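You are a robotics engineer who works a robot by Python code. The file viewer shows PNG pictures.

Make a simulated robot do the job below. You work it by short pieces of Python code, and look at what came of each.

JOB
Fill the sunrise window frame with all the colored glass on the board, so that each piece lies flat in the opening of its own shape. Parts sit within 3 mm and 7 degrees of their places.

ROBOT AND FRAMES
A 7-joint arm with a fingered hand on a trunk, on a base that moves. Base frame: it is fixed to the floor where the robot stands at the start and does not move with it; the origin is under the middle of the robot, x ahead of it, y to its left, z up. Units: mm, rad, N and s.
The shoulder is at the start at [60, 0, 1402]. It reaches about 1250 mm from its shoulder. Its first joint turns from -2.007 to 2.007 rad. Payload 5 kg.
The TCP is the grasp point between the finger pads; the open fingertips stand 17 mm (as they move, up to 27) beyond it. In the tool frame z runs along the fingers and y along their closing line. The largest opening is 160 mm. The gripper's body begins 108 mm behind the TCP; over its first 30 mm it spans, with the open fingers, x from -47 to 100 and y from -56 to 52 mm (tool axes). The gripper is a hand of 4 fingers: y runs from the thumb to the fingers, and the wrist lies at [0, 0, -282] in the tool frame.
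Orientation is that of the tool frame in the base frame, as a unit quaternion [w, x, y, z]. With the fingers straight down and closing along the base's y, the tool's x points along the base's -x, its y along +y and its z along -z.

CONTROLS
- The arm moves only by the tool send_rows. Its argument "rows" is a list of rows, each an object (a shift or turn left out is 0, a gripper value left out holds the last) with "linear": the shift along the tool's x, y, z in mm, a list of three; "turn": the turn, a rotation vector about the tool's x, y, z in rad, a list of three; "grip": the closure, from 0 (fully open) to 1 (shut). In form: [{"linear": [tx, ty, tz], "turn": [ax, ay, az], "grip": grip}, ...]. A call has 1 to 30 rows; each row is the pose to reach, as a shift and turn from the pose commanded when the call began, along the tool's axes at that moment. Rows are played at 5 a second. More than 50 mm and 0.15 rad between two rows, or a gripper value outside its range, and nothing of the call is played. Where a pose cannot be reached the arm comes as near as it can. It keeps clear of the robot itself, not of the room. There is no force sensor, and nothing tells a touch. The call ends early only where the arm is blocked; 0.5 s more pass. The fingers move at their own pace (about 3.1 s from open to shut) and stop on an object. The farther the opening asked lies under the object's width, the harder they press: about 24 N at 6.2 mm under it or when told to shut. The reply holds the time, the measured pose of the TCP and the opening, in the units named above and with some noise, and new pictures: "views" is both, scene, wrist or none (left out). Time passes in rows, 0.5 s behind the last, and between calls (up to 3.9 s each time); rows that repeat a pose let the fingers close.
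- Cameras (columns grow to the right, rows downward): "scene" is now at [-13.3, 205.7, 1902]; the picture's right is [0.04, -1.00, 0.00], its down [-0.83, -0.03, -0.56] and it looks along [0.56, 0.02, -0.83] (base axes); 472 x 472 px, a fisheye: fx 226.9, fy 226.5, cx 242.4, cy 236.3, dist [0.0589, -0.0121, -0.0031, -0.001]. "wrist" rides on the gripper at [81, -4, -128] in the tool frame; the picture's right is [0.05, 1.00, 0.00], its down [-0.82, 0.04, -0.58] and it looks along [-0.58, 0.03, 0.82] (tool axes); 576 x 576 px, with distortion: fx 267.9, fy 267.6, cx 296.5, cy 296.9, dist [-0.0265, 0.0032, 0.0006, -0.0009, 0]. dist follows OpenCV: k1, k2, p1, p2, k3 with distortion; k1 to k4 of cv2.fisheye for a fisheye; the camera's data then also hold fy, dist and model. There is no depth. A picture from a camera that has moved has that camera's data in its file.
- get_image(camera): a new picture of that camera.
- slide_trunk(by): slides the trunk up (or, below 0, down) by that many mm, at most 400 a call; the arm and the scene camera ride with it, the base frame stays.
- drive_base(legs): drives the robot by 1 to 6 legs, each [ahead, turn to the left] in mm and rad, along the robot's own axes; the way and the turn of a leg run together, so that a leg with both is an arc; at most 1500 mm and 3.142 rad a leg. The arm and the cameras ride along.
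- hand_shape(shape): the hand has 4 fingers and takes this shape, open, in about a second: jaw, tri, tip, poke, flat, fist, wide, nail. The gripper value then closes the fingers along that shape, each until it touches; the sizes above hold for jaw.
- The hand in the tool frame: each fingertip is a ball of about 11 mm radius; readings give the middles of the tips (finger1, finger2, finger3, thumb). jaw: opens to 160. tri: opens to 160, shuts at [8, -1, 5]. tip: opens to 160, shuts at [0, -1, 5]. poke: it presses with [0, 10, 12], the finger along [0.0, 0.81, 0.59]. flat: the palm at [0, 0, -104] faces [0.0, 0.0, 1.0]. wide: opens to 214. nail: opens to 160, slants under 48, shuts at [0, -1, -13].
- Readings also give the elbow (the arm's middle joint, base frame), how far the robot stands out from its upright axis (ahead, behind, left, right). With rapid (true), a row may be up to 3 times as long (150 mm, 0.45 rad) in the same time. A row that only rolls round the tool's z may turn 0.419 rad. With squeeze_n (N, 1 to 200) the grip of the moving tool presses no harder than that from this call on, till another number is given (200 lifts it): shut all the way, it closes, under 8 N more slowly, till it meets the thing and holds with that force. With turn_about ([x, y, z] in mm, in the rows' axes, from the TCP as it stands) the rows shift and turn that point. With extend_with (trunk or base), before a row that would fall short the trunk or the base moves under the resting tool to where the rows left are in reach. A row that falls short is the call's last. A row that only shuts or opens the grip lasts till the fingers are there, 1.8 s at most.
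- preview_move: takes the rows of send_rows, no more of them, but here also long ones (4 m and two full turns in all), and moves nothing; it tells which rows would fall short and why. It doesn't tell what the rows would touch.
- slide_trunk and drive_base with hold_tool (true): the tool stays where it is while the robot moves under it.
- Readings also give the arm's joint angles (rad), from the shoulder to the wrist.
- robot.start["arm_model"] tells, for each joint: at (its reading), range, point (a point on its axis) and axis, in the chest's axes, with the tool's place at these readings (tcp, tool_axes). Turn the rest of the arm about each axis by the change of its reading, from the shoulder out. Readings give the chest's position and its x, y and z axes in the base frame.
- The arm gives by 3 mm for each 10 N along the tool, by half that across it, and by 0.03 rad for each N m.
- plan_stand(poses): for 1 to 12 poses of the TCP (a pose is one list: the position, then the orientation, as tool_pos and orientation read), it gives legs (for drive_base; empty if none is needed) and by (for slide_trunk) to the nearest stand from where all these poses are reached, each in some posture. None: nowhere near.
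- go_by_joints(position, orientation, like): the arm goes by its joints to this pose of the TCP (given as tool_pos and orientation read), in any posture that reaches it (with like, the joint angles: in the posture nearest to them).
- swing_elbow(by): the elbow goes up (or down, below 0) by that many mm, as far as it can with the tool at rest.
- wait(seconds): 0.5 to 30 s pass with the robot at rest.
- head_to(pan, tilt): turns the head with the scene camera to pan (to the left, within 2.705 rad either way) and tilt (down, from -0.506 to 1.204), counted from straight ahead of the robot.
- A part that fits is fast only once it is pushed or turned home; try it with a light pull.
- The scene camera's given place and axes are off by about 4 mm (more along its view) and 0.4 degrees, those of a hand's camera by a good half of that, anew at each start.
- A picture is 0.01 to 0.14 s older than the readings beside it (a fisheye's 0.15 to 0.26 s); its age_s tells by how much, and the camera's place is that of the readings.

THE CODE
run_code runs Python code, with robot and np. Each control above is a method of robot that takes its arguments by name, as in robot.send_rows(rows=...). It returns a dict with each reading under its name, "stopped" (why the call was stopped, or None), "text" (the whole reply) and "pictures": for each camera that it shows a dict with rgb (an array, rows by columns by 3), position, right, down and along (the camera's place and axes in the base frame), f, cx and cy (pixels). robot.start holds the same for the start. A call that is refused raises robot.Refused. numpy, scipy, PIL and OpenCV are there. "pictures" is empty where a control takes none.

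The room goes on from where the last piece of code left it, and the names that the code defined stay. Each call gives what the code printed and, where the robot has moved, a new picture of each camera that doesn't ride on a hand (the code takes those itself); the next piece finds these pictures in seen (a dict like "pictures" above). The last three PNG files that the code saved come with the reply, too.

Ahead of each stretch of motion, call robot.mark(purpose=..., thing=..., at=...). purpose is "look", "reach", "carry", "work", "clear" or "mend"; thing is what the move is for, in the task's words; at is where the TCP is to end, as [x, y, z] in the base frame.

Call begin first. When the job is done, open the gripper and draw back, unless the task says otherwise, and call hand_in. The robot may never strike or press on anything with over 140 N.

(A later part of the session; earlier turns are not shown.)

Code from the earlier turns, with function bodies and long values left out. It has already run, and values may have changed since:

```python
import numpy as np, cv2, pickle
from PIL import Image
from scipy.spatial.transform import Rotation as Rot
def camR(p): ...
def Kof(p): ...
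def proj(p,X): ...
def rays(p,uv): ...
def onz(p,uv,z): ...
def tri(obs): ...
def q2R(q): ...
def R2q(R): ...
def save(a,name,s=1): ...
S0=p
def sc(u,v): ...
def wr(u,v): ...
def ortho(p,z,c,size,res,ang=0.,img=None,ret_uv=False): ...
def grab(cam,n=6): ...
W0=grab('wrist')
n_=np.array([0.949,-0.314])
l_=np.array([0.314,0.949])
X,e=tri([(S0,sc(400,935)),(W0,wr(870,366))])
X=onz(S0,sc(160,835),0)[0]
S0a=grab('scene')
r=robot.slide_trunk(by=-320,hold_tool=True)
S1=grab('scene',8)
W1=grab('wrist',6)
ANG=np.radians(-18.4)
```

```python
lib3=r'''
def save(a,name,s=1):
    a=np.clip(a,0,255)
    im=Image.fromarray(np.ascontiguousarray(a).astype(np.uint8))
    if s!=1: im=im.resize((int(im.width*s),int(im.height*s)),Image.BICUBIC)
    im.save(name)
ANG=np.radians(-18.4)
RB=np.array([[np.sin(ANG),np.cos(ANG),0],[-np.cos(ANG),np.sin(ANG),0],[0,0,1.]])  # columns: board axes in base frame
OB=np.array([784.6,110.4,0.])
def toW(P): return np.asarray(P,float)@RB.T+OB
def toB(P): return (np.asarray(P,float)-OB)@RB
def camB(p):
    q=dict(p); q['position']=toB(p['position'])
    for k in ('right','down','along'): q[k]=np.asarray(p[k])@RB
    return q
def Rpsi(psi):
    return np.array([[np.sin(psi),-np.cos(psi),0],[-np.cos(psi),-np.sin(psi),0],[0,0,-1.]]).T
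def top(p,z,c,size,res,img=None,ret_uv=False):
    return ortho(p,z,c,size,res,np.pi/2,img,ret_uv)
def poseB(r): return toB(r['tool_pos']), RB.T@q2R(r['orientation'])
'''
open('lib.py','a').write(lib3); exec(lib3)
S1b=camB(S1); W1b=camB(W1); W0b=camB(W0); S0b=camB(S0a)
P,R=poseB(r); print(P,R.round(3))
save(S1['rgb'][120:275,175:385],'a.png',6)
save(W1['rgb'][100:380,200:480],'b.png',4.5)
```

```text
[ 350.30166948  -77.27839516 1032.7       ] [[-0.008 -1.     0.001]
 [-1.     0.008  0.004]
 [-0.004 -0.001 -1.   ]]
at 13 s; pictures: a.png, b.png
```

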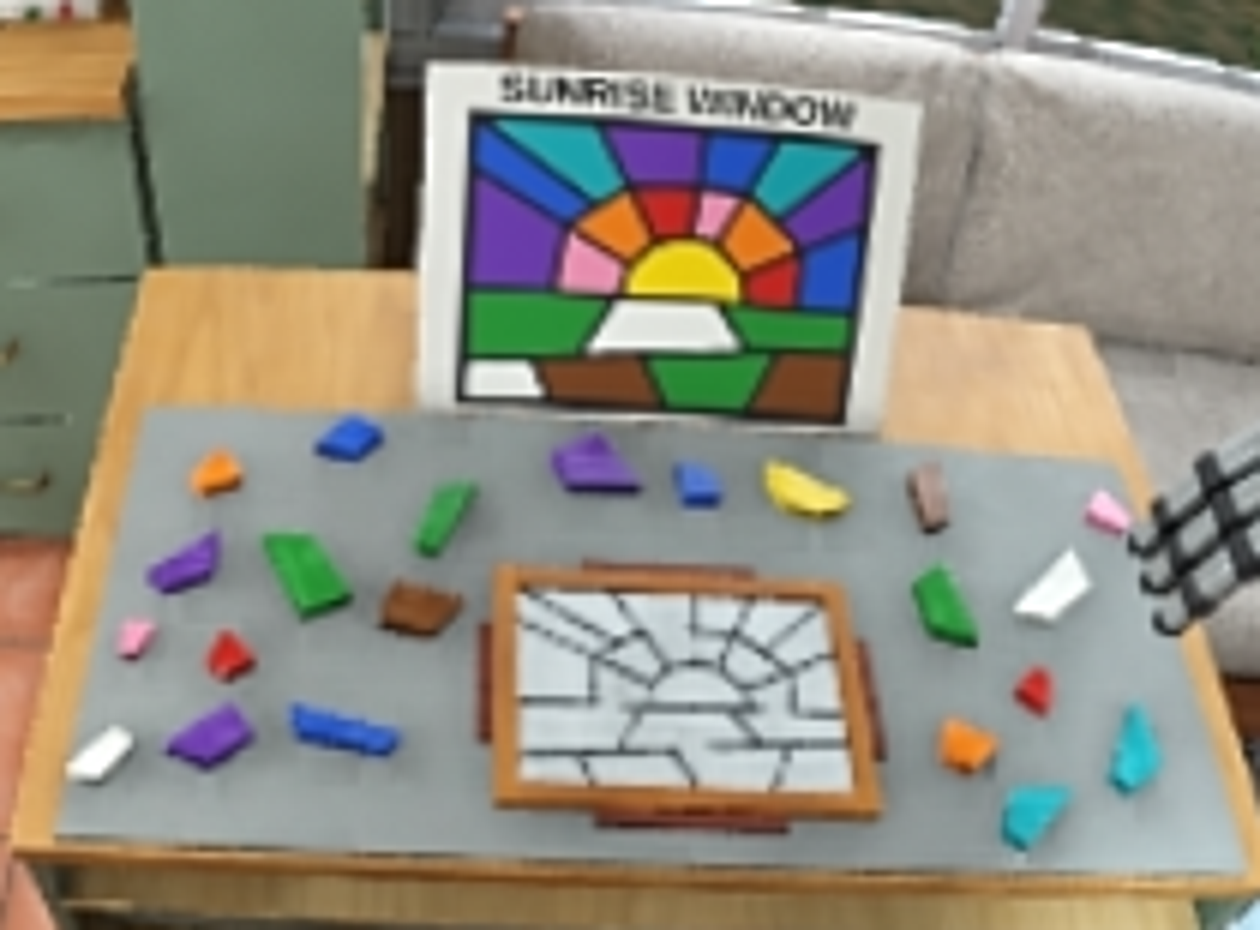

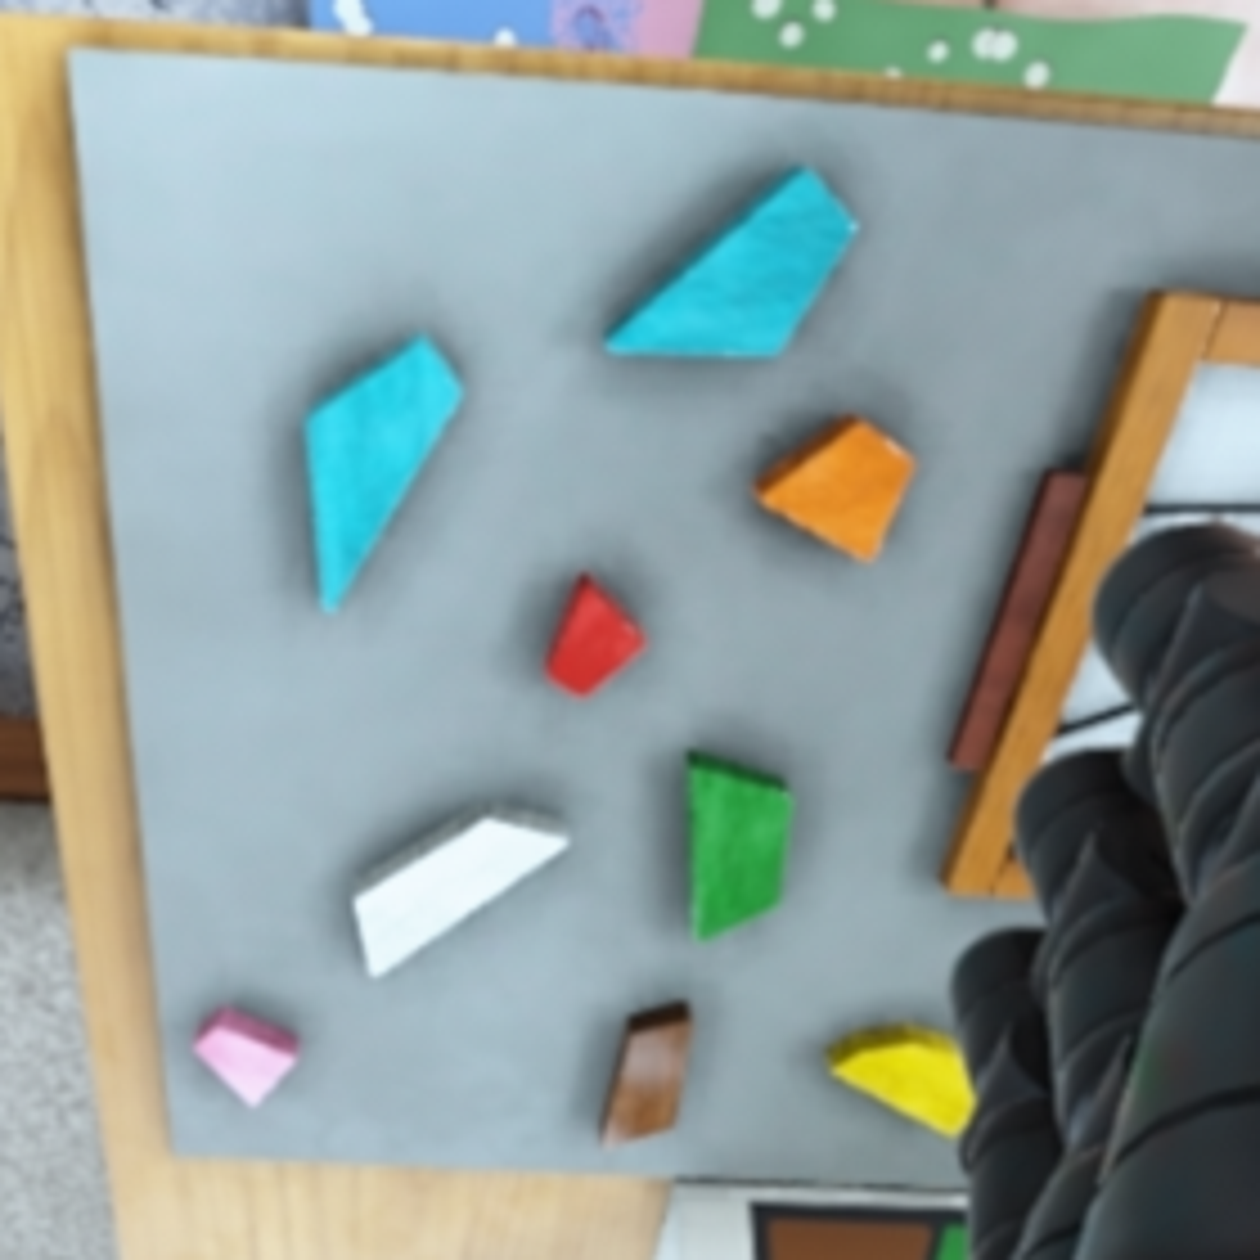

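```python
def cr(x0,y0,s): return lambda u,v: np.array([x0+(u+.5)/s-.5,y0+(v+.5)/s-.5])
s1=cr(175,120,6); w1=cr(200,100,4.5); w0=cr(250,220,6)
for k,a,b in [('cardTL',(481,70),(428,63)),('cardTR',(856,158),(921,102)),('cardBL',(433,322),(417,410)),('cardBR',(783,416),(880,438))]:
    print(k,*tri([(S0b,sc(*a)),(S1b,s1(*b))]))
for k,a,b in [('teal tip',(488,378),(329,612)),('white1',(331,768),(373,978)),('white2',(624,677),(571,841)),('white3',(551,630),(490,818)),('pink',(113,868),(253,1107)),('green',(708,812),(701,941))]:
    print(k,*tri([(W0b,w0(*a)),(W1b,w1(*b))]))
for k,a,b,c in [('matNR',(665,345),(431,222),(1255,874)),('matFR',(489,738),(477,714),(1110,465))]:
    print(k,*tri([(W0b,wr(*a)),(W1b,wr(*b)),(S1b,s1(*c))]))
for k,a,b in [('frNR',(883,812),(1153,291)),('frFR',(846,582),(943,893)),('tealtip',(1137,704),(329,612)),('white',(1073,548),(373,978))]:
    print(k,*tri([(S1b,s1(*a)),(W1b,w1(*b))]))
```

```text
cardTL [-208.25337172  432.63357543 1033.91167418] [array([-0.06, -0.36]), array([0.17, 0.46])]
cardTR [ 209.0741574   436.6301957  1035.46503231] [array([-0.  , -0.07]), array([0.02, 0.09])]
cardBL [-207.31852787  287.04831991  773.48396574] [array([ 0.03, -0.27]), array([0.04, 0.36])]
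cardBR [209.89063694 283.1336575  779.21565399] [array([-0.03,  0.14]), array([-0.01, -0.18])]
teal tip [381.56834318  -3.39639551 790.31592348] [array([ 0.21, -0.32]), array([-0.11,  0.42])]
white1 [364.81973565 149.17516101 792.28446491] [array([ 0.21, -0.43]), array([-0.12,  0.5 ])]
white2 [292.85938791  82.57072247 788.44887041] [array([ 0.12, -0.21]), array([-0.07,  0.27])]
white3 [323.44770364  73.36254502 788.95127647] [array([ 0.05, -0.08]), array([-0.03,  0.1 ])]
pink [415.42817991 223.97812702 791.20322642] [array([-0.  ,  0.01]), array([ 0.  , -0.01])]
green [236.68537684 126.88885651 788.42605034] [array([ 0.12, -0.23]), array([-0.07,  0.28])]
matNR [ 450.18897613 -153.64665176  781.61673649] [array([0.4 , 0.12]), array([-1.17, -0.31]), array([-0.18, -0.02])]
matFR [455.82266445 288.6122586  764.02934336] [array([-0.81, -0.49]), array([1.78, 0.13]), array([ 0.34, -0.04])]
frNR [ 142.9135548  -108.11121924  782.40318354] [array([0.29, 0.69]), array([0.53, 2.56])]
frFR [144.97017445 104.11594049 784.62594399] [array([0.03, 0.46]), array([0.1 , 1.29])]
tealtip [381.78932184  -1.89353222 785.23549574] [array([0.  , 0.01]), array([0.01, 0.02])]
white [364.72978442 156.10029837 786.19705557] [array([-0.  ,  0.45]), array([0.02, 1.28])]
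at 13 s; pictures: none, as the robot has not moved
```

```python
lib4=r'''
class St: pass
def psi_of(R,near=0.):
    p=np.arctan2(-R[1,1]+0*R[0,0],-R[0,1]); 
    p=np.arctan2(R[0,0]-R[1,1],-R[1,0]-R[0,1])
    return near+(p-near+np.pi)%(2*np.pi)-np.pi
def rows_from(poses,P0,R0):
    rows=[];prev=np.zeros(3)
    for P,R,g in poses:
        rv=Rot.from_matrix(R0.T@R).as_rotvec(); n=np.linalg.norm(rv)
        if n>1e-6:
            c=[rv*(1+2*np.pi*k/n) for k in (-1,0,1)]
            rv=min(c,key=lambda v:np.linalg.norm(v-prev))
        prev=rv
        d={'linear':[float(x) for x in R0.T@(P-P0)],'turn':[float(x) for x in rv]}
        if g is not None: d['grip']=float(np.clip(g,0,1))
        rows.append(d)
    return rows
def timing(Ps,psis,vlim,wmax,acc=22.,nmin=2):
    """dense path -> fractional indices for the rows (5 a second), with soft start and stop"""
    dP=np.linalg.norm(np.diff(Ps,axis=0),axis=1); dw=np.abs(np.diff(psis))
    ds=np.maximum(np.hypot(dP,dw*45/wmax*0.999),1e-9)
    vl=np.minimum(vlim[:-1]*ds/np.maximum(dP,1e-9),wmax*ds/np.maximum(dw,1e-9))
    v=np.r_[vl[0],np.minimum(vl[:-1],vl[1:]),vl[-1]]; v[0]=min(v[0],2.); v[-1]=min(v[-1],1.)
    for i in range(len(ds)): v[i+1]=min(v[i+1],np.sqrt(v[i]**2+2*acc*ds[i]))
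    for i in range(len(ds)-1,-1,-1): v[i]=min(v[i],np.sqrt(v[i+1]**2+2*acc*0.6*ds[i]))
    t=np.r_[0,np.cumsum(ds/((v[:-1]+v[1:])/2))]
    n=max(nmin,int(np.ceil(t[-1])))
    return np.interp(np.arange(1,n+1)/n*t[-1],t,np.arange(len(t)))
def sample(Ps,psis,idx):
    k=np.arange(len(Ps))
    return np.stack([np.interp(idx,k,Ps[:,j]) for j in range(3)],1),np.interp(idx,k,psis)
'''
open('lib.py','a').write(lib4); exec(lib4)
ST=St(); ST.r=r; ST.P,ST.R=poseB(r); ST.psi=psi_of(ST.R); ST.log=[]; ST.grip=0.
def play(poses,**kw):
    for i in range(0,len(poses),30):
        ch=poses[i:i+30]
        r=robot.send_rows(rows=rows_from(ch,ST.P,ST.R),**kw)
        ST.r=r; ST.P,ST.R=ch[-1][0].copy(),ch[-1][1].copy(); 
        for c in ch: ST.psi=psi_of(c[1],ST.psi)
        if ch[-1][2] is not None: ST.grip=ch[-1][2]
        Pm,Rm=poseB(r); e=Pm-ST.P; er=Rot.from_matrix(Rm@ST.R.T).as_rotvec()
        ST.log.append((ST.P.copy(),ST.psi,e,er,r['joint angles']))
        print('t',r['t'],'n',len(ch),'P',Pm.round(1),'psi %.1f'%np.degrees(ST.psi),'err',e.round(1),(er*1e3).round(0),'open',r['opening'],'j7',r['joint angles'][6],'stop',r['stopped'])
        if r['stopped'] or 'out of reach' in r['text']: print(r['text']); raise RuntimeError('stopped')
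    return r
def line(P1,psi1=None,g=None,v=45.,wmax=0.145,hold=0,**kw):
    psi1=ST.psi if psi1 is None else psi1
    s=np.linspace(0,1,200); Ps=ST.P+np.outer(s,np.asarray(P1,float)-ST.P); ps=ST.psi+s*(psi1-ST.psi)
    P,p=sample(Ps,ps,timing(Ps,ps,np.full(200,v),wmax))
    poses=[(a,Rpsi(b),g) for a,b in zip(P,p)]
    return play(poses+[poses[-1]]*hold,**kw)
robot.mark(purpose='look',thing='the openings of the window frame',at=toW([0,15,935]).tolist())
r=robot.hand_shape(shape='tip'); print(r['text'])
r=line([0,15,935],0.,0.); print(r['text'])
V1=camB(grab('wrist',10)); save(V1['rgb'],'a.png',2)
```

```text
t: 13.7
tool_pos: [600.6, -197.6, 1032.2]
orientation: [0.001, 0.164, 0.987, -0.001]
opening: 160.0
shape: tip
fingertips: [[30.1, 122.3, -11.6], [-0.1, 89.9, 5.4], [-30.2, 121.5, -12.0], [0.3, -92.9, 4.2]]
joint angles: [0.862, 0.323, 0.251, 1.995, -0.082, 0.846, -2.138]
elbow: [357.7, 68.7, 1579.2]
trunk travel left (down, up): [-476.0, 514.0]
robot x, y, heading: [216.9, 265.3, -0.326]
stands out: [579.0, 310.0, 354.0, 423.0]
chest position: [225.1, 287.4, 1124.3]
chest axes: [[0.9468, -0.3219, -0.0001], [0.3218, 0.9466, -0.0209], [0.0068, 0.0197, 0.9998]]
head pan, tilt: [0.037, 0.986]
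t 16.9 n 11 P [  1.3  14.9 934.6] psi 0.0 err [ 1.3 -0.1 -0.4] [0. 0. 2.] open 160.0 j7 -1.37 stop None
t: 16.9
tool_pos: [798.3, 104.5, 934.6]
orientation: [0.0, 0.159, 0.987, 0.0]
opening: 160.0
shape: tip
fingertips: [[30.1, 122.3, -11.6], [-0.1, 89.9, 5.4], [-30.2, 121.5, -12.0], [0.3, -92.9, 4.2]]
joint angles: [0.278, 0.428, 0.349, 2.112, -0.204, 0.634, -1.37]
elbow: [481.5, 120.3, 1560.4]
joints allow a turn about the tool's z of: [5.585, -2.443]
trunk travel left (down, up): [-476.0, 514.0]
robot x, y, heading: [216.9, 265.3, -0.326]
stands out: [663.0, 310.0, 354.0, 350.0]
chest position: [225.1, 287.4, 1124.3]
chest axes: [[0.9468, -0.3218, -0.0001], [0.3217, 0.9466, -0.0209], [0.0068, 0.0197, 0.9998]]
head pan, tilt: [0.037, 0.986]
at 17 s; pictures: scene, a.png
```

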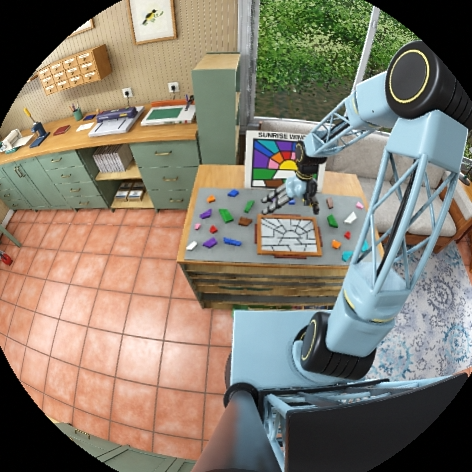

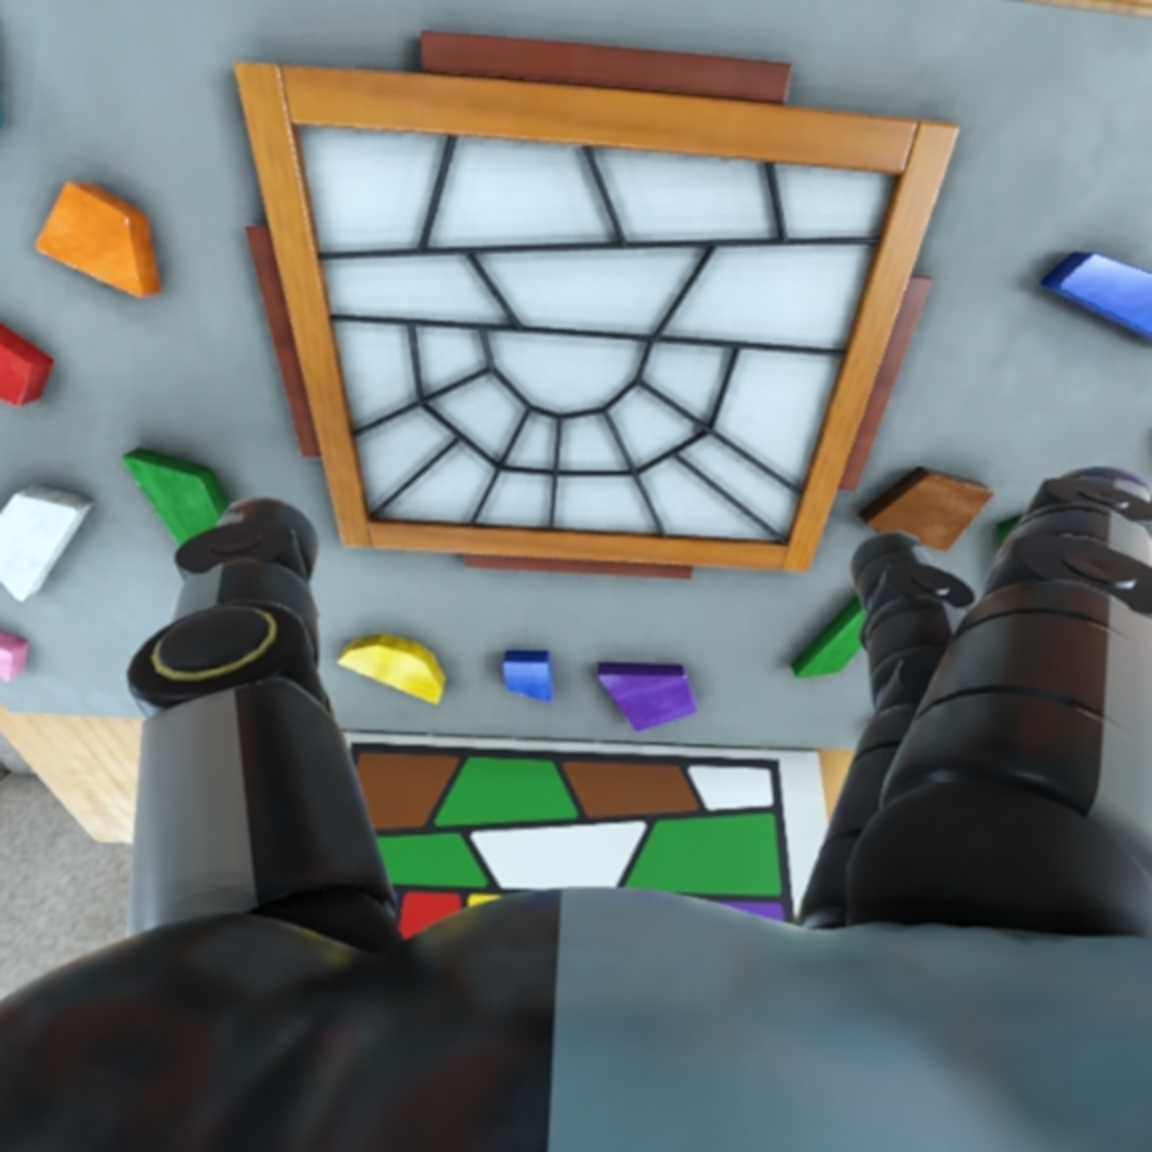

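```python
V1=camB(grab('wrist',24))
save(top(V1,780,(0,0),(320,250),0.25),'a.png')
save(top(V1,787,(0,90),(700,450),0.5),'b.png')
```

```text
at 17 s; pictures: a.png, b.png
```

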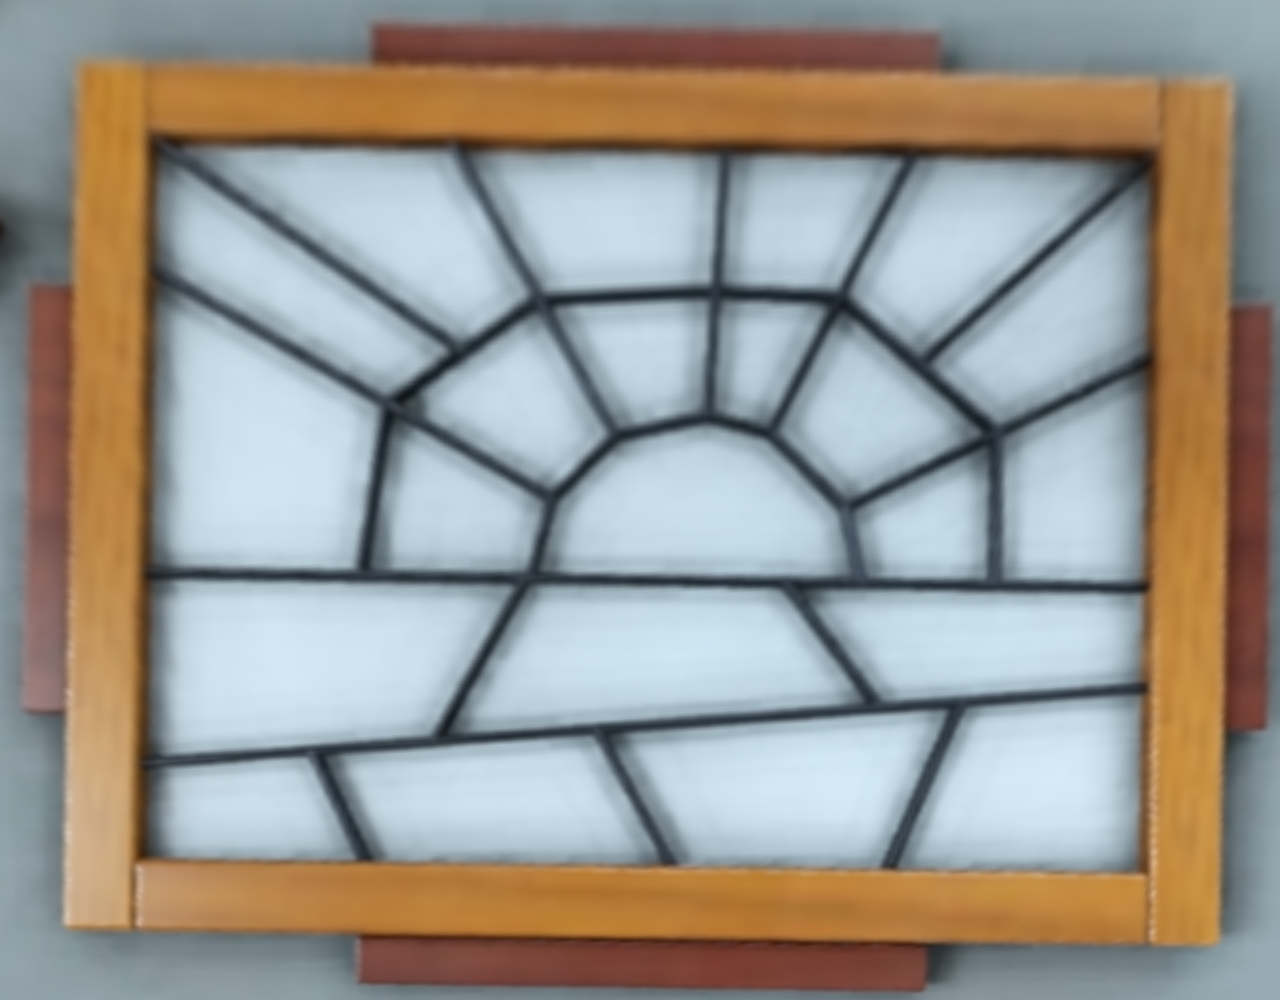

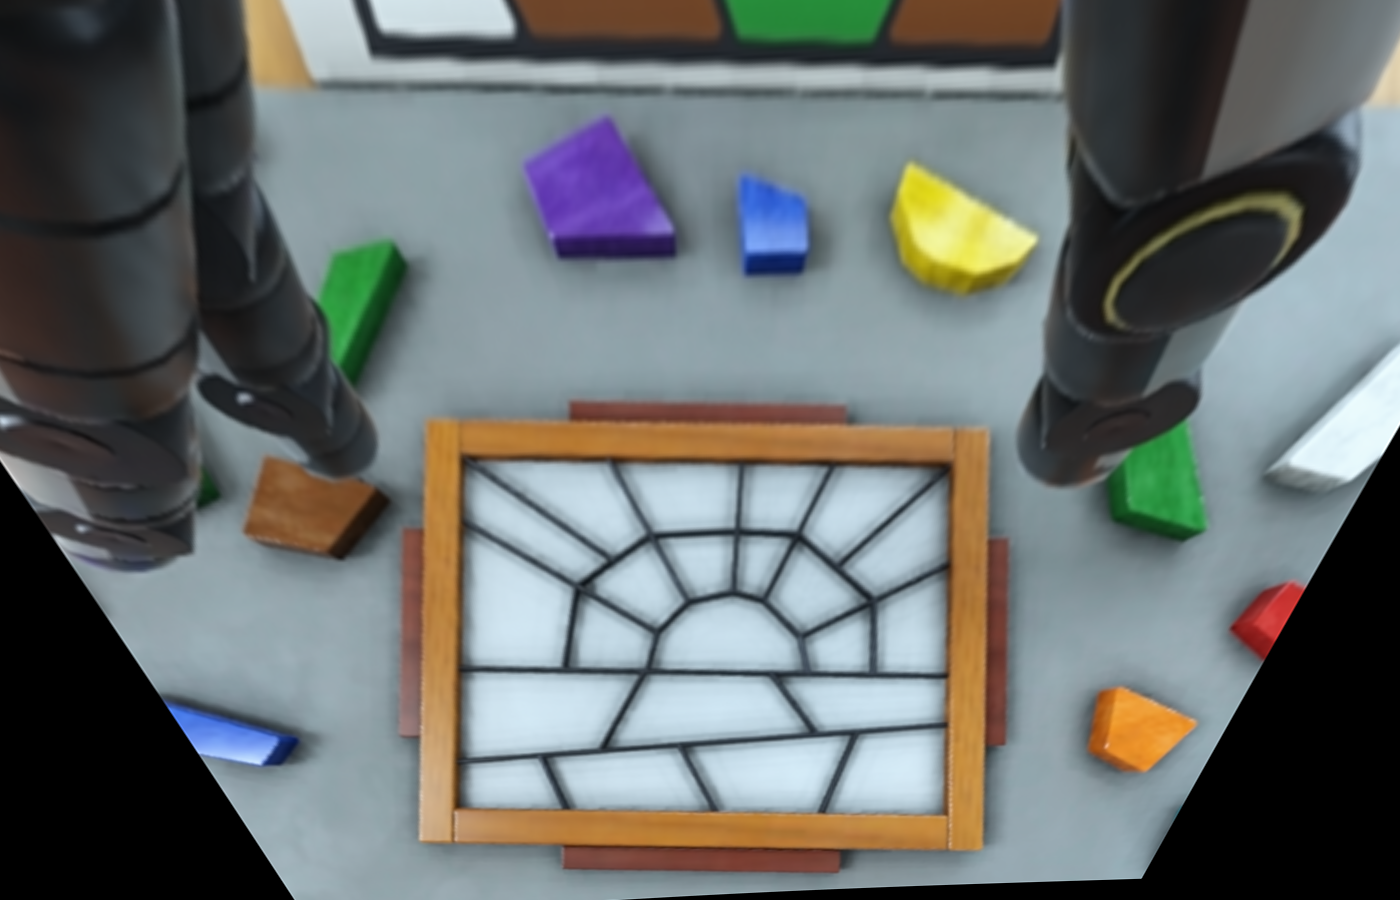

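```python
from scipy.optimize import least_squares
from scipy import ndimage as ndi
px=lambda u,v: np.array([(u-639.5)*.25,-(v-499.5)*.25])
V={k:px(*v) for k,v in dict(TL=(153,138),TR=(1155,153),BR=(1142,874),BL=(143,858),HL=(150,573),HR=(1148,587),LL=(145,763),LR=(1145,687),
 s0=(535,577),s1=(552,497),s2=(616,437),s3=(710,417),s4=(773,434),s5=(847,507),s6=(862,582),
 r0=(366,575),r1=(389,406),r2=(540,299),r3=(716,292),r4=(843,297),r5=(995,434),r6=(994,584),
 o1=(153,272),o2=(453,143),o3=(724,147),o4=(914,150),o5=(1152,359),d1=(458,356),d2=(922,367),
 m1t=(528,578),m1b=(440,740),m2t=(785,582),m2b=(879,707),b1t=(315,750),b1b=(367,862),b2t=(599,728),b2b=(673,866),b3t=(960,701),b3b=(889,870)).items()}
LN={'H':('HL','HR'),'Lo':('LL','LR'),'dg1':('d1','TL'),'dg2':('d2','TR')}
for i in range(1,6): LN['ray%d'%i]=('s%d'%i,'o%d'%i)
for i in range(6): LN['sun%d'%i]=('s%d'%i,'s%d'%(i+1)); LN['ring%d'%i]=('r%d'%i,'r%d'%(i+1))
for k in ('m1','m2','b1','b2','b3'): LN[k]=(k+'t',k+'b')
LEADS=list(LN)
LN.update(left=('BL','TL'),right=('BR','TR'),top=('TL','TR'),bot=('BL','BR'))
SEG={k:np.array([V[a],V[b]]) for k,(a,b) in LN.items()}
CELLS={'purpleL':['left','H','ring0','ray1'],'blueL':['left','ray1','ring1','dg1'],'tealL':['top','dg1','ring1','ray2'],'purpleT':['top','ray2','ring2','ray3'],
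'blueT':['top','ray3','ring3','ray4'],'tealR':['top','ray4','ring4','dg2'],'purpleR':['right','dg2','ring4','ray5'],'blueR':['right','ray5','ring5','H'],
'pink0':['H','sun0','ray1','ring0'],'orange1':['ray1','sun1','ray2','ring1'],'red2':['ray2','sun2','ray3','ring2'],'pink3':['ray3','sun3','ray4','ring3'],
'orange4':['ray4','sun4','ray5','ring4'],'red5':['ray5','sun5','H','ring5'],'yellow':['H','sun5','sun4','sun3','sun2','sun1','sun0'],
'greenL':['left','Lo','m1','H'],'whiteM':['m1','Lo','m2','H'],'greenR':['m2','Lo','right','H'],'whiteB':['left','bot','b1','Lo'],'brownL':['b1','bot','b2','Lo'],'greenB':['b2','bot','b3','Lo'],'brownR':['b3','bot','right','Lo']}
def cross2(a,b): return a[...,0]*b[...,1]-a[...,1]*b[...,0]
def isect(a,b):
    d=a[1]-a[0]; e=b[1]-b[0]; return a[0]+d*cross2(b[0]-a[0],e)/cross2(d,e)
def area_c(P):
    Q=np.roll(P,-1,0); c=cross2(P,Q); A=c.sum()/2; return A,((P+Q)*c[:,None]).sum(0)/6/A
def cellpoly(k,d=0.,dfr=None):
    dfr=d if dfr is None else dfr
    L=[SEG[n] for n in CELLS[k]]
    P=np.array([isect(L[i-1],L[i]) for i in range(len(L))]); assert area_c(P)[0]>0,k
    L2=[]
    for i,n in enumerate(CELLS[k]):
        a,b=P[i],P[(i+1)%len(P)]; t=(b-a)/np.linalg.norm(b-a); nn=np.array([-t[1],t[0]]); o=d if n in LEADS else dfr
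        L2.append(np.array([a+nn*o,b+nn*o]))
    return np.array([isect(L2[i-1],L2[i]) for i in range(len(L))])
def samp(img,uv):
    uv=np.asarray(uv,np.float32); sh=uv.shape[:-1]; u=uv.reshape(-1,uv.shape[-2] if uv.ndim>2 else 1,2)
    o=cv2.remap(img.astype(np.float32),u[...,0],u[...,1],cv2.INTER_CUBIC,borderMode=cv2.BORDER_REPLICATE)
    return o.reshape(sh+img.shape[2:])
def z3(P,z): return np.c_[P,np.full(len(P),z) if np.isscalar(z) else z]
def lead_samples(step=2.5,margin=5.):
    out=[]
    for k in LEADS:
        a,b=SEG[k]; L=np.linalg.norm(b-a); s=np.arange(margin,L-margin+.01,step)/L
        if len(s)==0: s=np.array([.5])
        P=a+np.outer(s,b-a); ok=np.ones(len(s),bool)
        for j in SEG:
            if j==k: continue
            c,d=SEG[j]; t=np.clip((P-c)@(d-c)/((d-c)@(d-c)),0,1); ok&=np.linalg.norm(P-c-np.outer(t,d-c),axis=1)>margin*0.98
        out+= [(k,x) for x in s[ok]]
    return out
def lead_meas(p,z,LS,w=4.5,thr=35):
    """centre of each dark lead in the picture: returns index, uv, normal"""
    A=np.array([SEG[k][0] for k,s in LS]); B=np.array([SEG[k][1] for k,s in LS]); s=np.array([x for k,x in LS])
    T=(B-A)/np.linalg.norm(B-A,axis=1)[:,None]; N=np.c_[-T[:,1],T[:,0]]; P=A+(B-A)*s[:,None]
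    o=np.linspace(-w,w,int(w*10)+1)
    X=P[:,None,:]+o[None,:,None]*N[:,None,:]
    uv=proj(p,np.concatenate([X,np.full(X.shape[:2]+(1,),z)],-1))
    C=samp(p['rgb'],uv); g=C.mean(-1); sat=(C.max(-1)-C.min(-1))/np.maximum(C.max(-1),60)
    ins=(uv.min((1,2))>3)&(uv.max((1,2))<572)
    idx=[];off=[];wid=[]
    for i in np.where(ins)[0]:
        y=g[i]; m=y.argmin()
        if m<3 or m>len(o)-4 or sat[i].max()>0.33: continue
        l=y[:m].max(); r_=y[m:].max()
        if min(l,r_)-y[m]<thr or min(l,r_)<105: continue
        lv=(min(l,r_)*0.45+y[m]*0.55)
        a=m
        while y[a]<lv: a-=1
        b=m
        while y[b]<lv: b+=1
        xa=np.interp(lv,[y[a+1],y[a]],[o[a+1],o[a]]); xb=np.interp(lv,[y[b-1],y[b]],[o[b-1],o[b]])
        idx.append(i); off.append((xa+xb)/2); wid.append(xb-xa)
    idx=np.array(idx,int); off=np.array(off)
    Q=P[idx]+N[idx]*off[:,None]
    return idx,(proj(p,z3(Q,z)) if len(idx) else np.zeros((0,2))),off,np.array(wid)
ZL=780.
for it in range(2):
    LS=lead_samples(1.5); idx,uv,off,wid=lead_meas(V1,ZL,LS)
    for k in LEADS:
        m=[j for j,i in enumerate(idx) if LS[i][0]==k]; s=np.array([LS[idx[j]][1] for j in m])
        c=np.polyfit(s,off[m],1); a,b=SEG[k]; t=(b-a)/np.linalg.norm(b-a); n=np.array([-t[1],t[0]])
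        if it==1: print(k,len(m),np.round(c,2),'rms %.2f'%np.std(off[m]-np.polyval(c,s)),'w %.2f'%wid[m].mean())
        SEG[k]=np.array([a+n*c[1],b+n*(c[0]+c[1])])
for z in (774,776,778,780,782):
    # second view: lead offsets
    idx,uv,off,wid=lead_meas(W1b,z,LS,6)
    print(z,{k:np.round(np.mean([off[j] for j,i in enumerate(idx) if LS[i][0]==k]),1) for k in ('H','Lo','b3','b2','m2','m1','ray1','ring0') if any(LS[i][0]==k for i in idx)})
save(V1['rgb'][20:300,110:490],'a.png',3.5)
```

```text
H 92 [-0.01  0.  ] rms 0.07 w 2.84
Lo 126 [-0.  0.] rms 0.07 w 2.67
dg1 52 [-0.  0.] rms 0.07 w 3.10
dg2 39 [0. 0.] rms 0.05 w 2.54
ray1 59 [-0.  0.] rms 0.08 w 2.98
ray2 41 [-0.03  0.02] rms 0.16 w 3.03
ray3 32 [-0.04  0.03] rms 0.08 w 2.63
ray4 38 [ 0.01 -0.01] rms 0.05 w 2.62
ray5 36 [ 0.01 -0.01] rms 0.07 w 2.77
sun0 7 [-0.05  0.02] rms 0.06 w 2.70
ring0 21 [-0.04  0.03] rms 0.09 w 2.97
sun1 8 [-0.02  0.01] rms 0.05 w 2.96
ring1 16 [-0.06  0.05] rms 0.15 w 3.22
sun2 10 [ 0. -0.] rms 0.06 w 3.14
ring2 22 [ 0.01 -0.01] rms 0.07 w 2.98
sun3 4 [ 0.15 -0.06] rms 0.04 w 3.22
ring3 12 [ 0.08 -0.04] rms 0.05 w 3.18
sun4 11 [ 0. -0.] rms 0.06 w 3.25
ring4 18 [0.   0.01] rms 0.12 w 3.24
sun5 6 [-0.01  0.01] rms 0.05 w 3.93
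ring5 17 [ 0.01 -0.  ] rms 0.06 w 3.58
m1 23 [-0.02  0.01] rms 0.07 w 2.90
m2 16 [0. 0.] rms 0.07 w 3.16
b1 13 [-0.05  0.04] rms 0.04 w 3.49
b2 19 [-0. -0.] rms 0.07 w 2.66
b3 23 [-0.01  0.  ] rms 0.05 w 3.59
774 {'H': np.float64(1.2), 'Lo': np.float64(1.4), 'b2': np.float64(-3.7), 'm2': np.float64(-2.7), 'ray1': np.float64(1.2)}
776 {'H': np.float64(0.5), 'Lo': np.float64(0.8), 'b3': np.float64(-3.1), 'b2': np.float64(-2.7), 'm2': np.float64(-1.8), 'ray1': np.float64(1.0)}
778 {'H': np.float64(-0.1), 'Lo': np.float64(0.1), 'b3': np.float64(-1.5), 'b2': np.float64(-1.3), 'm2': np.float64(-0.9), 'm1': np.float64(-1.9), 'ray1': np.float64(0.7), 'ring0': np.float64(2.4)}
780 {'H': np.float64(-0.9), 'Lo': np.float64(-0.6), 'b3': np.float64(0.0), 'm2': np.float64(0.0), 'm1': np.float64(0.2), 'ray1': np.float64(0.4), 'ring0': np.float64(0.1)}
782 {'H': np.float64(-1.5), 'Lo': np.float64(-1.2), 'b3': np.float64(1.6), 'm2': np.float64(0.9), 'm1': np.float64(2.3), 'ray1': np.float64(0.2), 'ring0': np.float64(-2.2)}
at 17 s; pictures: a.png
```

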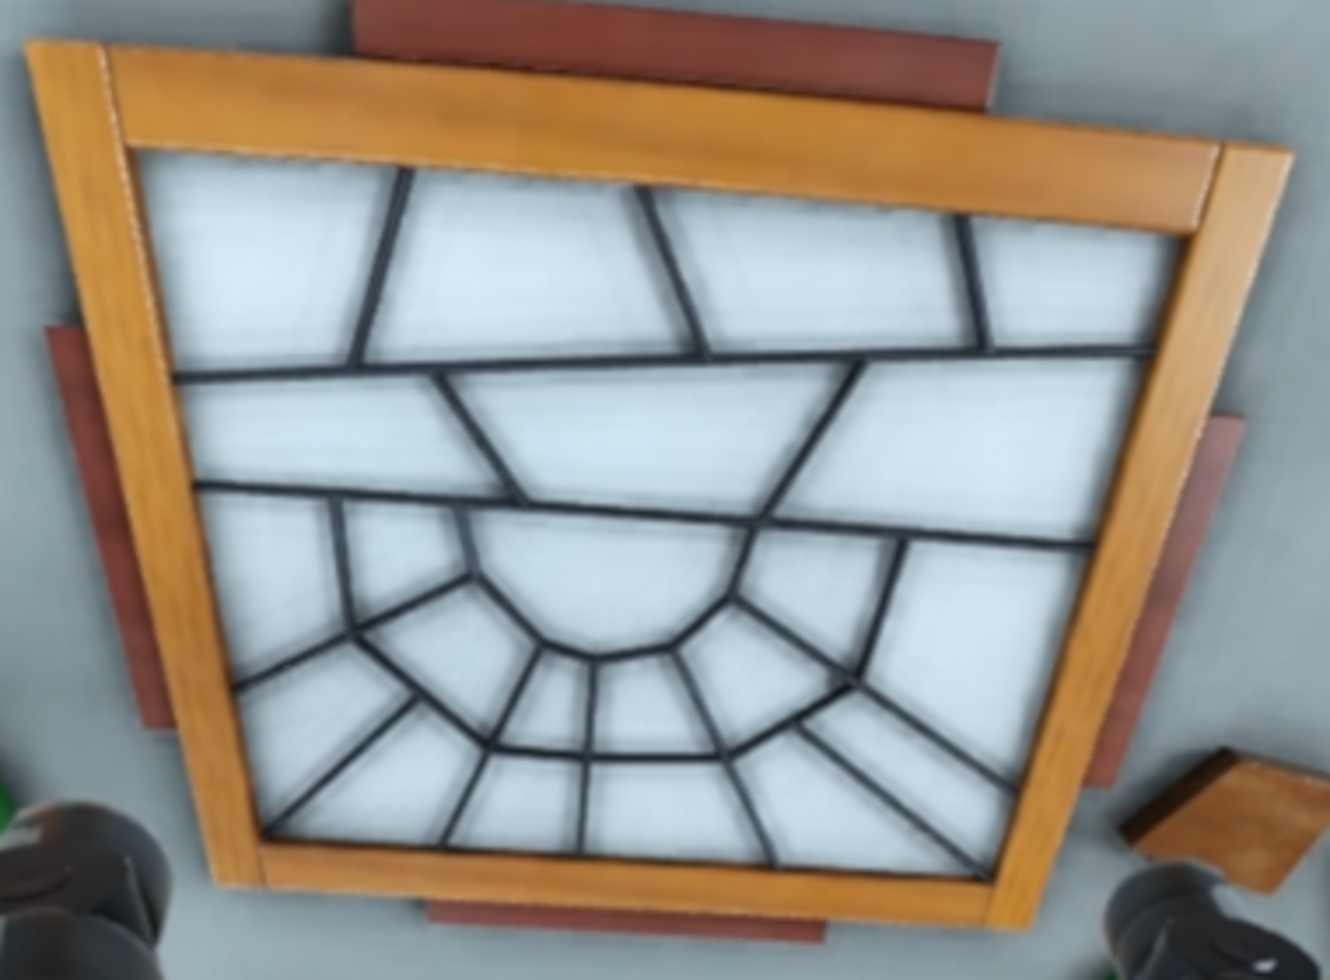

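```python
ZT=788.; TH=14.
def rot2(t): return np.array([[np.cos(t),-np.sin(t)],[np.sin(t),np.cos(t)]])
DL,DF=3.0,3.0
def mkshapes():
    global SHP,HOME
    SHP={};HOME={}
    for k in CELLS:
        P=cellpoly(k,DL,DF); c=area_c(P)[1]; SHP[k]=P-c; HOME[k]=c
mkshapes()
def colour(k): return [c for c in ('purple','blue','teal','pink','orange','red','yellow','green','white','brown') if k.startswith(c)][0]
def cmask(img,c):
    hsv=cv2.cvtColor(np.clip(img,0,255).astype(np.float32)/255,cv2.COLOR_RGB2HSV); h,s,v=hsv[...,0],hsv[...,1],hsv[...,2]
    hd=lambda h0: np.abs((h-h0+180)%360-180)
    if c=='purple': return (hd(270)<22)&(s>.3)
    if c=='blue': return (hd(225)<14)&(s>.33)
    if c=='teal': return (hd(186)<12)&(s>.45)
    if c=='pink': return (hd(315)<35)&(s>.1)&(v>.35)
    if c=='orange': return (hd(28)<14)&(s>.4)
    if c=='red': return (hd(358)<14)&(s>.4)
    if c=='yellow': return (hd(54)<14)&(s>.35)
    if c=='green': return (hd(128)<25)&(s>.35)
    if c=='white': return (v>.86)&(s<.1)
    if c=='brown': return (hd(15)<28)&(s>.13)&(v>.12)
def poly(k,q): return SHP[k]@rot2(q[2]).T+q[:2]
def silmatch(p,k,c0,zt=None,res=1.0,step=4,size=150):
    zt=ZT if zt is None else zt
    o=top(p,zt,c0,(size,size),res); m=cmask(o,colour(k)).astype(np.uint8); n=m.shape[0]
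    lab,nl=ndi.label(m)
    if nl==0: return []
    d=ndi.distance_transform_edt(lab==0,return_indices=True)[1]; m=lab==lab[d[0][n//2,n//2],d[1][n//2,n//2]]
    m=ndi.binary_fill_holes(m); yy,xx=np.nonzero(m); mc=np.array([xx.mean(),yy.mean()])
    C=p['position']; out=[]
    for a in np.radians(np.arange(-180,180,step)):
        q=np.array([c0[0],c0[1],a])
        T=poly(k,q); B=T if colour(k)=='white' else C[:2]+(T-C[:2])*(C[2]-zt)/(C[2]-zt+TH)
        A=np.r_[T,B]; A=np.c_[(A[:,0]-c0[0])/res,-(A[:,1]-c0[1])/res]+(n-1)/2
        Hh=cv2.convexHull(A.astype(np.float32))[:,0].astype(float); sh=mc-area_c(Hh)[1]
        im=np.zeros((n*2,n*2),np.uint8); cv2.fillPoly(im,[np.round(((Hh+sh)*2+.5)*16).astype(np.int32)],1,shift=4); im=im.reshape(n,2,n,2).mean((1,3))
        iou=(im*m).sum()/(im.sum()+m.sum()-(im*m).sum())
        out.append((iou,np.array([c0[0]+sh[0]*res,c0[1]-sh[1]*res,a])))
    s=np.array([o[0] for o in out]); pk=[i for i in range(len(s)) if s[i]>=s[i-1] and s[i]>s[(i+1)%len(s)]]
    return sorted([out[i] for i in pk],key=lambda t:-t[0])
def sp(u,v): return np.array([(u-699.5)*.75+5,-(v-466)*.75+18])
BL=[('orange',197,228),('blue',342,166),('purple',180,358),('green',305,365),('green',452,282),('pink',139,457),('red',238,476),('brown',425,408),('white',125,595),('purple',230,571),('blue',356,558),
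('purple',615,195),('blue',734,214),('yellow',858,213),('brown',1013,212),('pink',1247,212),('green',996,372),('white',1143,338),('red',1082,481),('orange',985,550),('teal',1043,627),('teal',1185,552)]
for c,u,v in BL:
    c0=sp(u,v); views=[('S',S1b)]
    if c0[0]>130: views+=[('W1',W1b)]
    if abs(c0[0])<130 or (c=='orange' and c0[0]>0): views+=[('V1',V1)]
    for nm,p in views:
        res=sorted([(round(m[0],2),k,m[1][:2].round(0).tolist(),int(np.degrees(m[1][2]))) for k in CELLS if colour(k)==c for m in silmatch(p,k,c0)[:2]],reverse=True)[:3]
        print(c,c0.round(0),nm,[(float(a),b,d,e) for a,b,d,e in res])
```

```text
orange [-372.  196.] S [(0.91, 'orange1', [-373.0, 198.0], -92), (0.86, 'orange4', [-373.0, 198.0], 100), (0.86, 'orange4', [-373.0, 198.0], -124)]
blue [-263.  243.] S [(0.9, 'blueR', [-263.0, 244.0], 140), (0.84, 'blueR', [-264.0, 243.0], -36), (0.76, 'blueT', [-264.0, 243.0], -24)]
purple [-385.   99.] S [(0.91, 'purpleR', [-384.0, 99.0], 0), (0.77, 'purpleT', [-384.0, 99.0], 56), (0.73, 'purpleT', [-386.0, 98.0], -116)]
green [-291.   94.] S [(0.92, 'greenL', [-291.0, 95.0], 119), (0.84, 'greenL', [-291.0, 96.0], -64), (0.76, 'greenB', [-292.0, 96.0], -56)]
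green [-181.  156.] S [(0.88, 'greenR', [-184.0, 158.0], -112), (0.8, 'greenR', [-183.0, 159.0], 68), (0.69, 'greenB', [-183.0, 158.0], -108)]
pink [-415.   25.] S [(0.78, 'pink3', [-417.0, 26.0], -8), (0.77, 'pink0', [-417.0, 26.0], -80), (0.74, 'pink3', [-416.0, 27.0], 176)]
red [-341.   10.] S [(0.9, 'red2', [-342.0, 12.0], -48), (0.82, 'red5', [-342.0, 12.0], 48), (0.82, 'red5', [-342.0, 12.0], 40)]
brown [-201.   62.] S [(0.86, 'brownR', [-202.0, 64.0], 164), (0.8, 'brownR', [-200.0, 64.0], -20), (0.68, 'brownL', [-201.0, 64.0], -172)]
white [-426.  -79.] S [(0.92, 'whiteB', [-425.0, -81.0], -128), (0.83, 'whiteB', [-425.0, -81.0], 52), (0.36, 'whiteM', [-425.0, -81.0], -144)]
purple [-347.  -61.] S [(0.93, 'purpleT', [-346.0, -60.0], 40), (0.78, 'purpleT', [-348.0, -61.0], -136), (0.78, 'purpleR', [-347.0, -60.0], -4)]
blue [-253.  -51.] S [(0.88, 'blueL', [-255.0, -51.0], 20), (0.8, 'blueL', [-253.0, -51.0], -160), (0.55, 'blueR', [-255.0, -51.0], -76)]
purple [-58. 221.] S [(0.88, 'purpleL', [-59.0, 224.0], -152), (0.78, 'purpleL', [-58.0, 224.0], -44), (0.71, 'purpleT', [-60.0, 224.0], -176)]
purple [-58. 221.] V1 [(0.94, 'purpleL', [-53.0, 222.0], -148), (0.77, 'purpleL', [-51.0, 222.0], -36), (0.68, 'purpleT', [-52.0, 223.0], -180)]
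blue [ 31. 207.] S [(0.89, 'blueT', [31.0, 206.0], 96), (0.85, 'blueR', [31.0, 206.0], -172), (0.84, 'blueT', [31.0, 207.0], -84)]
blue [ 31. 207.] V1 [(0.89, 'blueT', [36.0, 206.0], 100), (0.82, 'blueR', [36.0, 206.0], 64), (0.81, 'blueT', [36.0, 207.0], -80)]
yellow [124. 208.] S [(0.92, 'yellow', [122.0, 205.0], 148), (0.74, 'yellow', [123.0, 206.0], -20)]
yellow [124. 208.] V1 [(0.92, 'yellow', [126.0, 202.0], 144), (0.73, 'yellow', [129.0, 201.0], -40)]
brown [240. 208.] S [(0.78, 'brownL', [239.0, 209.0], 80), (0.77, 'brownL', [239.0, 209.0], -92), (0.68, 'brownR', [239.0, 209.0], 64)]
brown [240. 208.] W1 [(0.89, 'brownL', [244.0, 207.0], 88), (0.84, 'brownL', [245.0, 208.0], -88), (0.65, 'brownR', [244.0, 207.0], 68)]
pink [416. 208.] S [(0.84, 'pink0', [416.0, 205.0], -16), (0.82, 'pink0', [415.0, 206.0], -152), (0.59, 'pink3', [416.0, 206.0], -84)]
pink [416. 208.] W1 [(0.84, 'pink0', [419.0, 198.0], -24), (0.83, 'pink0', [418.0, 198.0], -12), (0.68, 'pink3', [419.0, 198.0], -64)]
green [227.  88.] S [(0.92, 'greenB', [227.0, 90.0], -84), (0.76, 'greenR', [227.0, 90.0], -72), (0.75, 'greenB', [229.0, 87.0], 96)]
green [227.  88.] W1 [(0.94, 'greenB', [230.0, 86.0], -84), (0.77, 'greenL', [230.0, 85.0], -80), (0.75, 'greenL', [230.0, 86.0], 96)]
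white [338. 114.] S [(0.95, 'whiteM', [336.0, 113.0], -140), (0.7, 'whiteM', [336.0, 113.0], 40), (0.38, 'whiteB', [336.0, 113.0], -132)]
white [338. 114.] W1 [(0.95, 'whiteM', [339.0, 107.0], -140), (0.72, 'whiteM', [339.0, 107.0], 40), (0.38, 'whiteB', [339.0, 107.0], 32)]
red [292.   7.] S [(0.87, 'red5', [292.0, 11.0], -132), (0.78, 'red2', [292.0, 10.0], 40), (0.77, 'red2', [293.0, 9.0], 116)]
red [292.   7.] W1 [(0.93, 'red5', [294.0, 6.0], -132), (0.8, 'red2', [294.0, 6.0], 132), (0.8, 'red2', [294.0, 6.0], 124)]
orange [219. -45.] S [(0.87, 'orange4', [219.0, -46.0], 12), (0.84, 'orange1', [219.0, -46.0], 40), (0.83, 'orange4', [220.0, -47.0], 136)]
orange [219. -45.] W1 [(0.94, 'orange4', [222.0, -50.0], 16), (0.84, 'orange1', [222.0, -49.0], -176), (0.81, 'orange1', [222.0, -50.0], -64)]
orange [219. -45.] V1 [(0.97, 'orange4', [222.0, -50.0], 16), (0.86, 'orange1', [221.0, -49.0], -176), (0.83, 'orange1', [222.0, -50.0], -56)]
teal [ 263. -103.] S [(0.91, 'tealR', [263.0, -103.0], 4), (0.78, 'tealL', [263.0, -103.0], 76), (0.69, 'tealR', [263.0, -102.0], 176)]
teal [ 263. -103.] W1 [(0.94, 'tealR', [264.0, -107.0], 4), (0.73, 'tealL', [265.0, -106.0], 76), (0.73, 'tealL', [265.0, -106.0], 64)]
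teal [369. -46.] S [(0.89, 'tealL', [368.0, -49.0], -84), (0.81, 'tealR', [368.0, -48.0], -156), (0.71, 'tealR', [368.0, -45.0], 44)]
teal [369. -46.] W1 [(0.91, 'tealL', [370.0, -51.0], -84), (0.75, 'tealR', [370.0, -51.0], -156), (0.64, 'tealR', [370.0, -51.0], 44)]
at 17 s; pictures: none, as the robot has not moved
```

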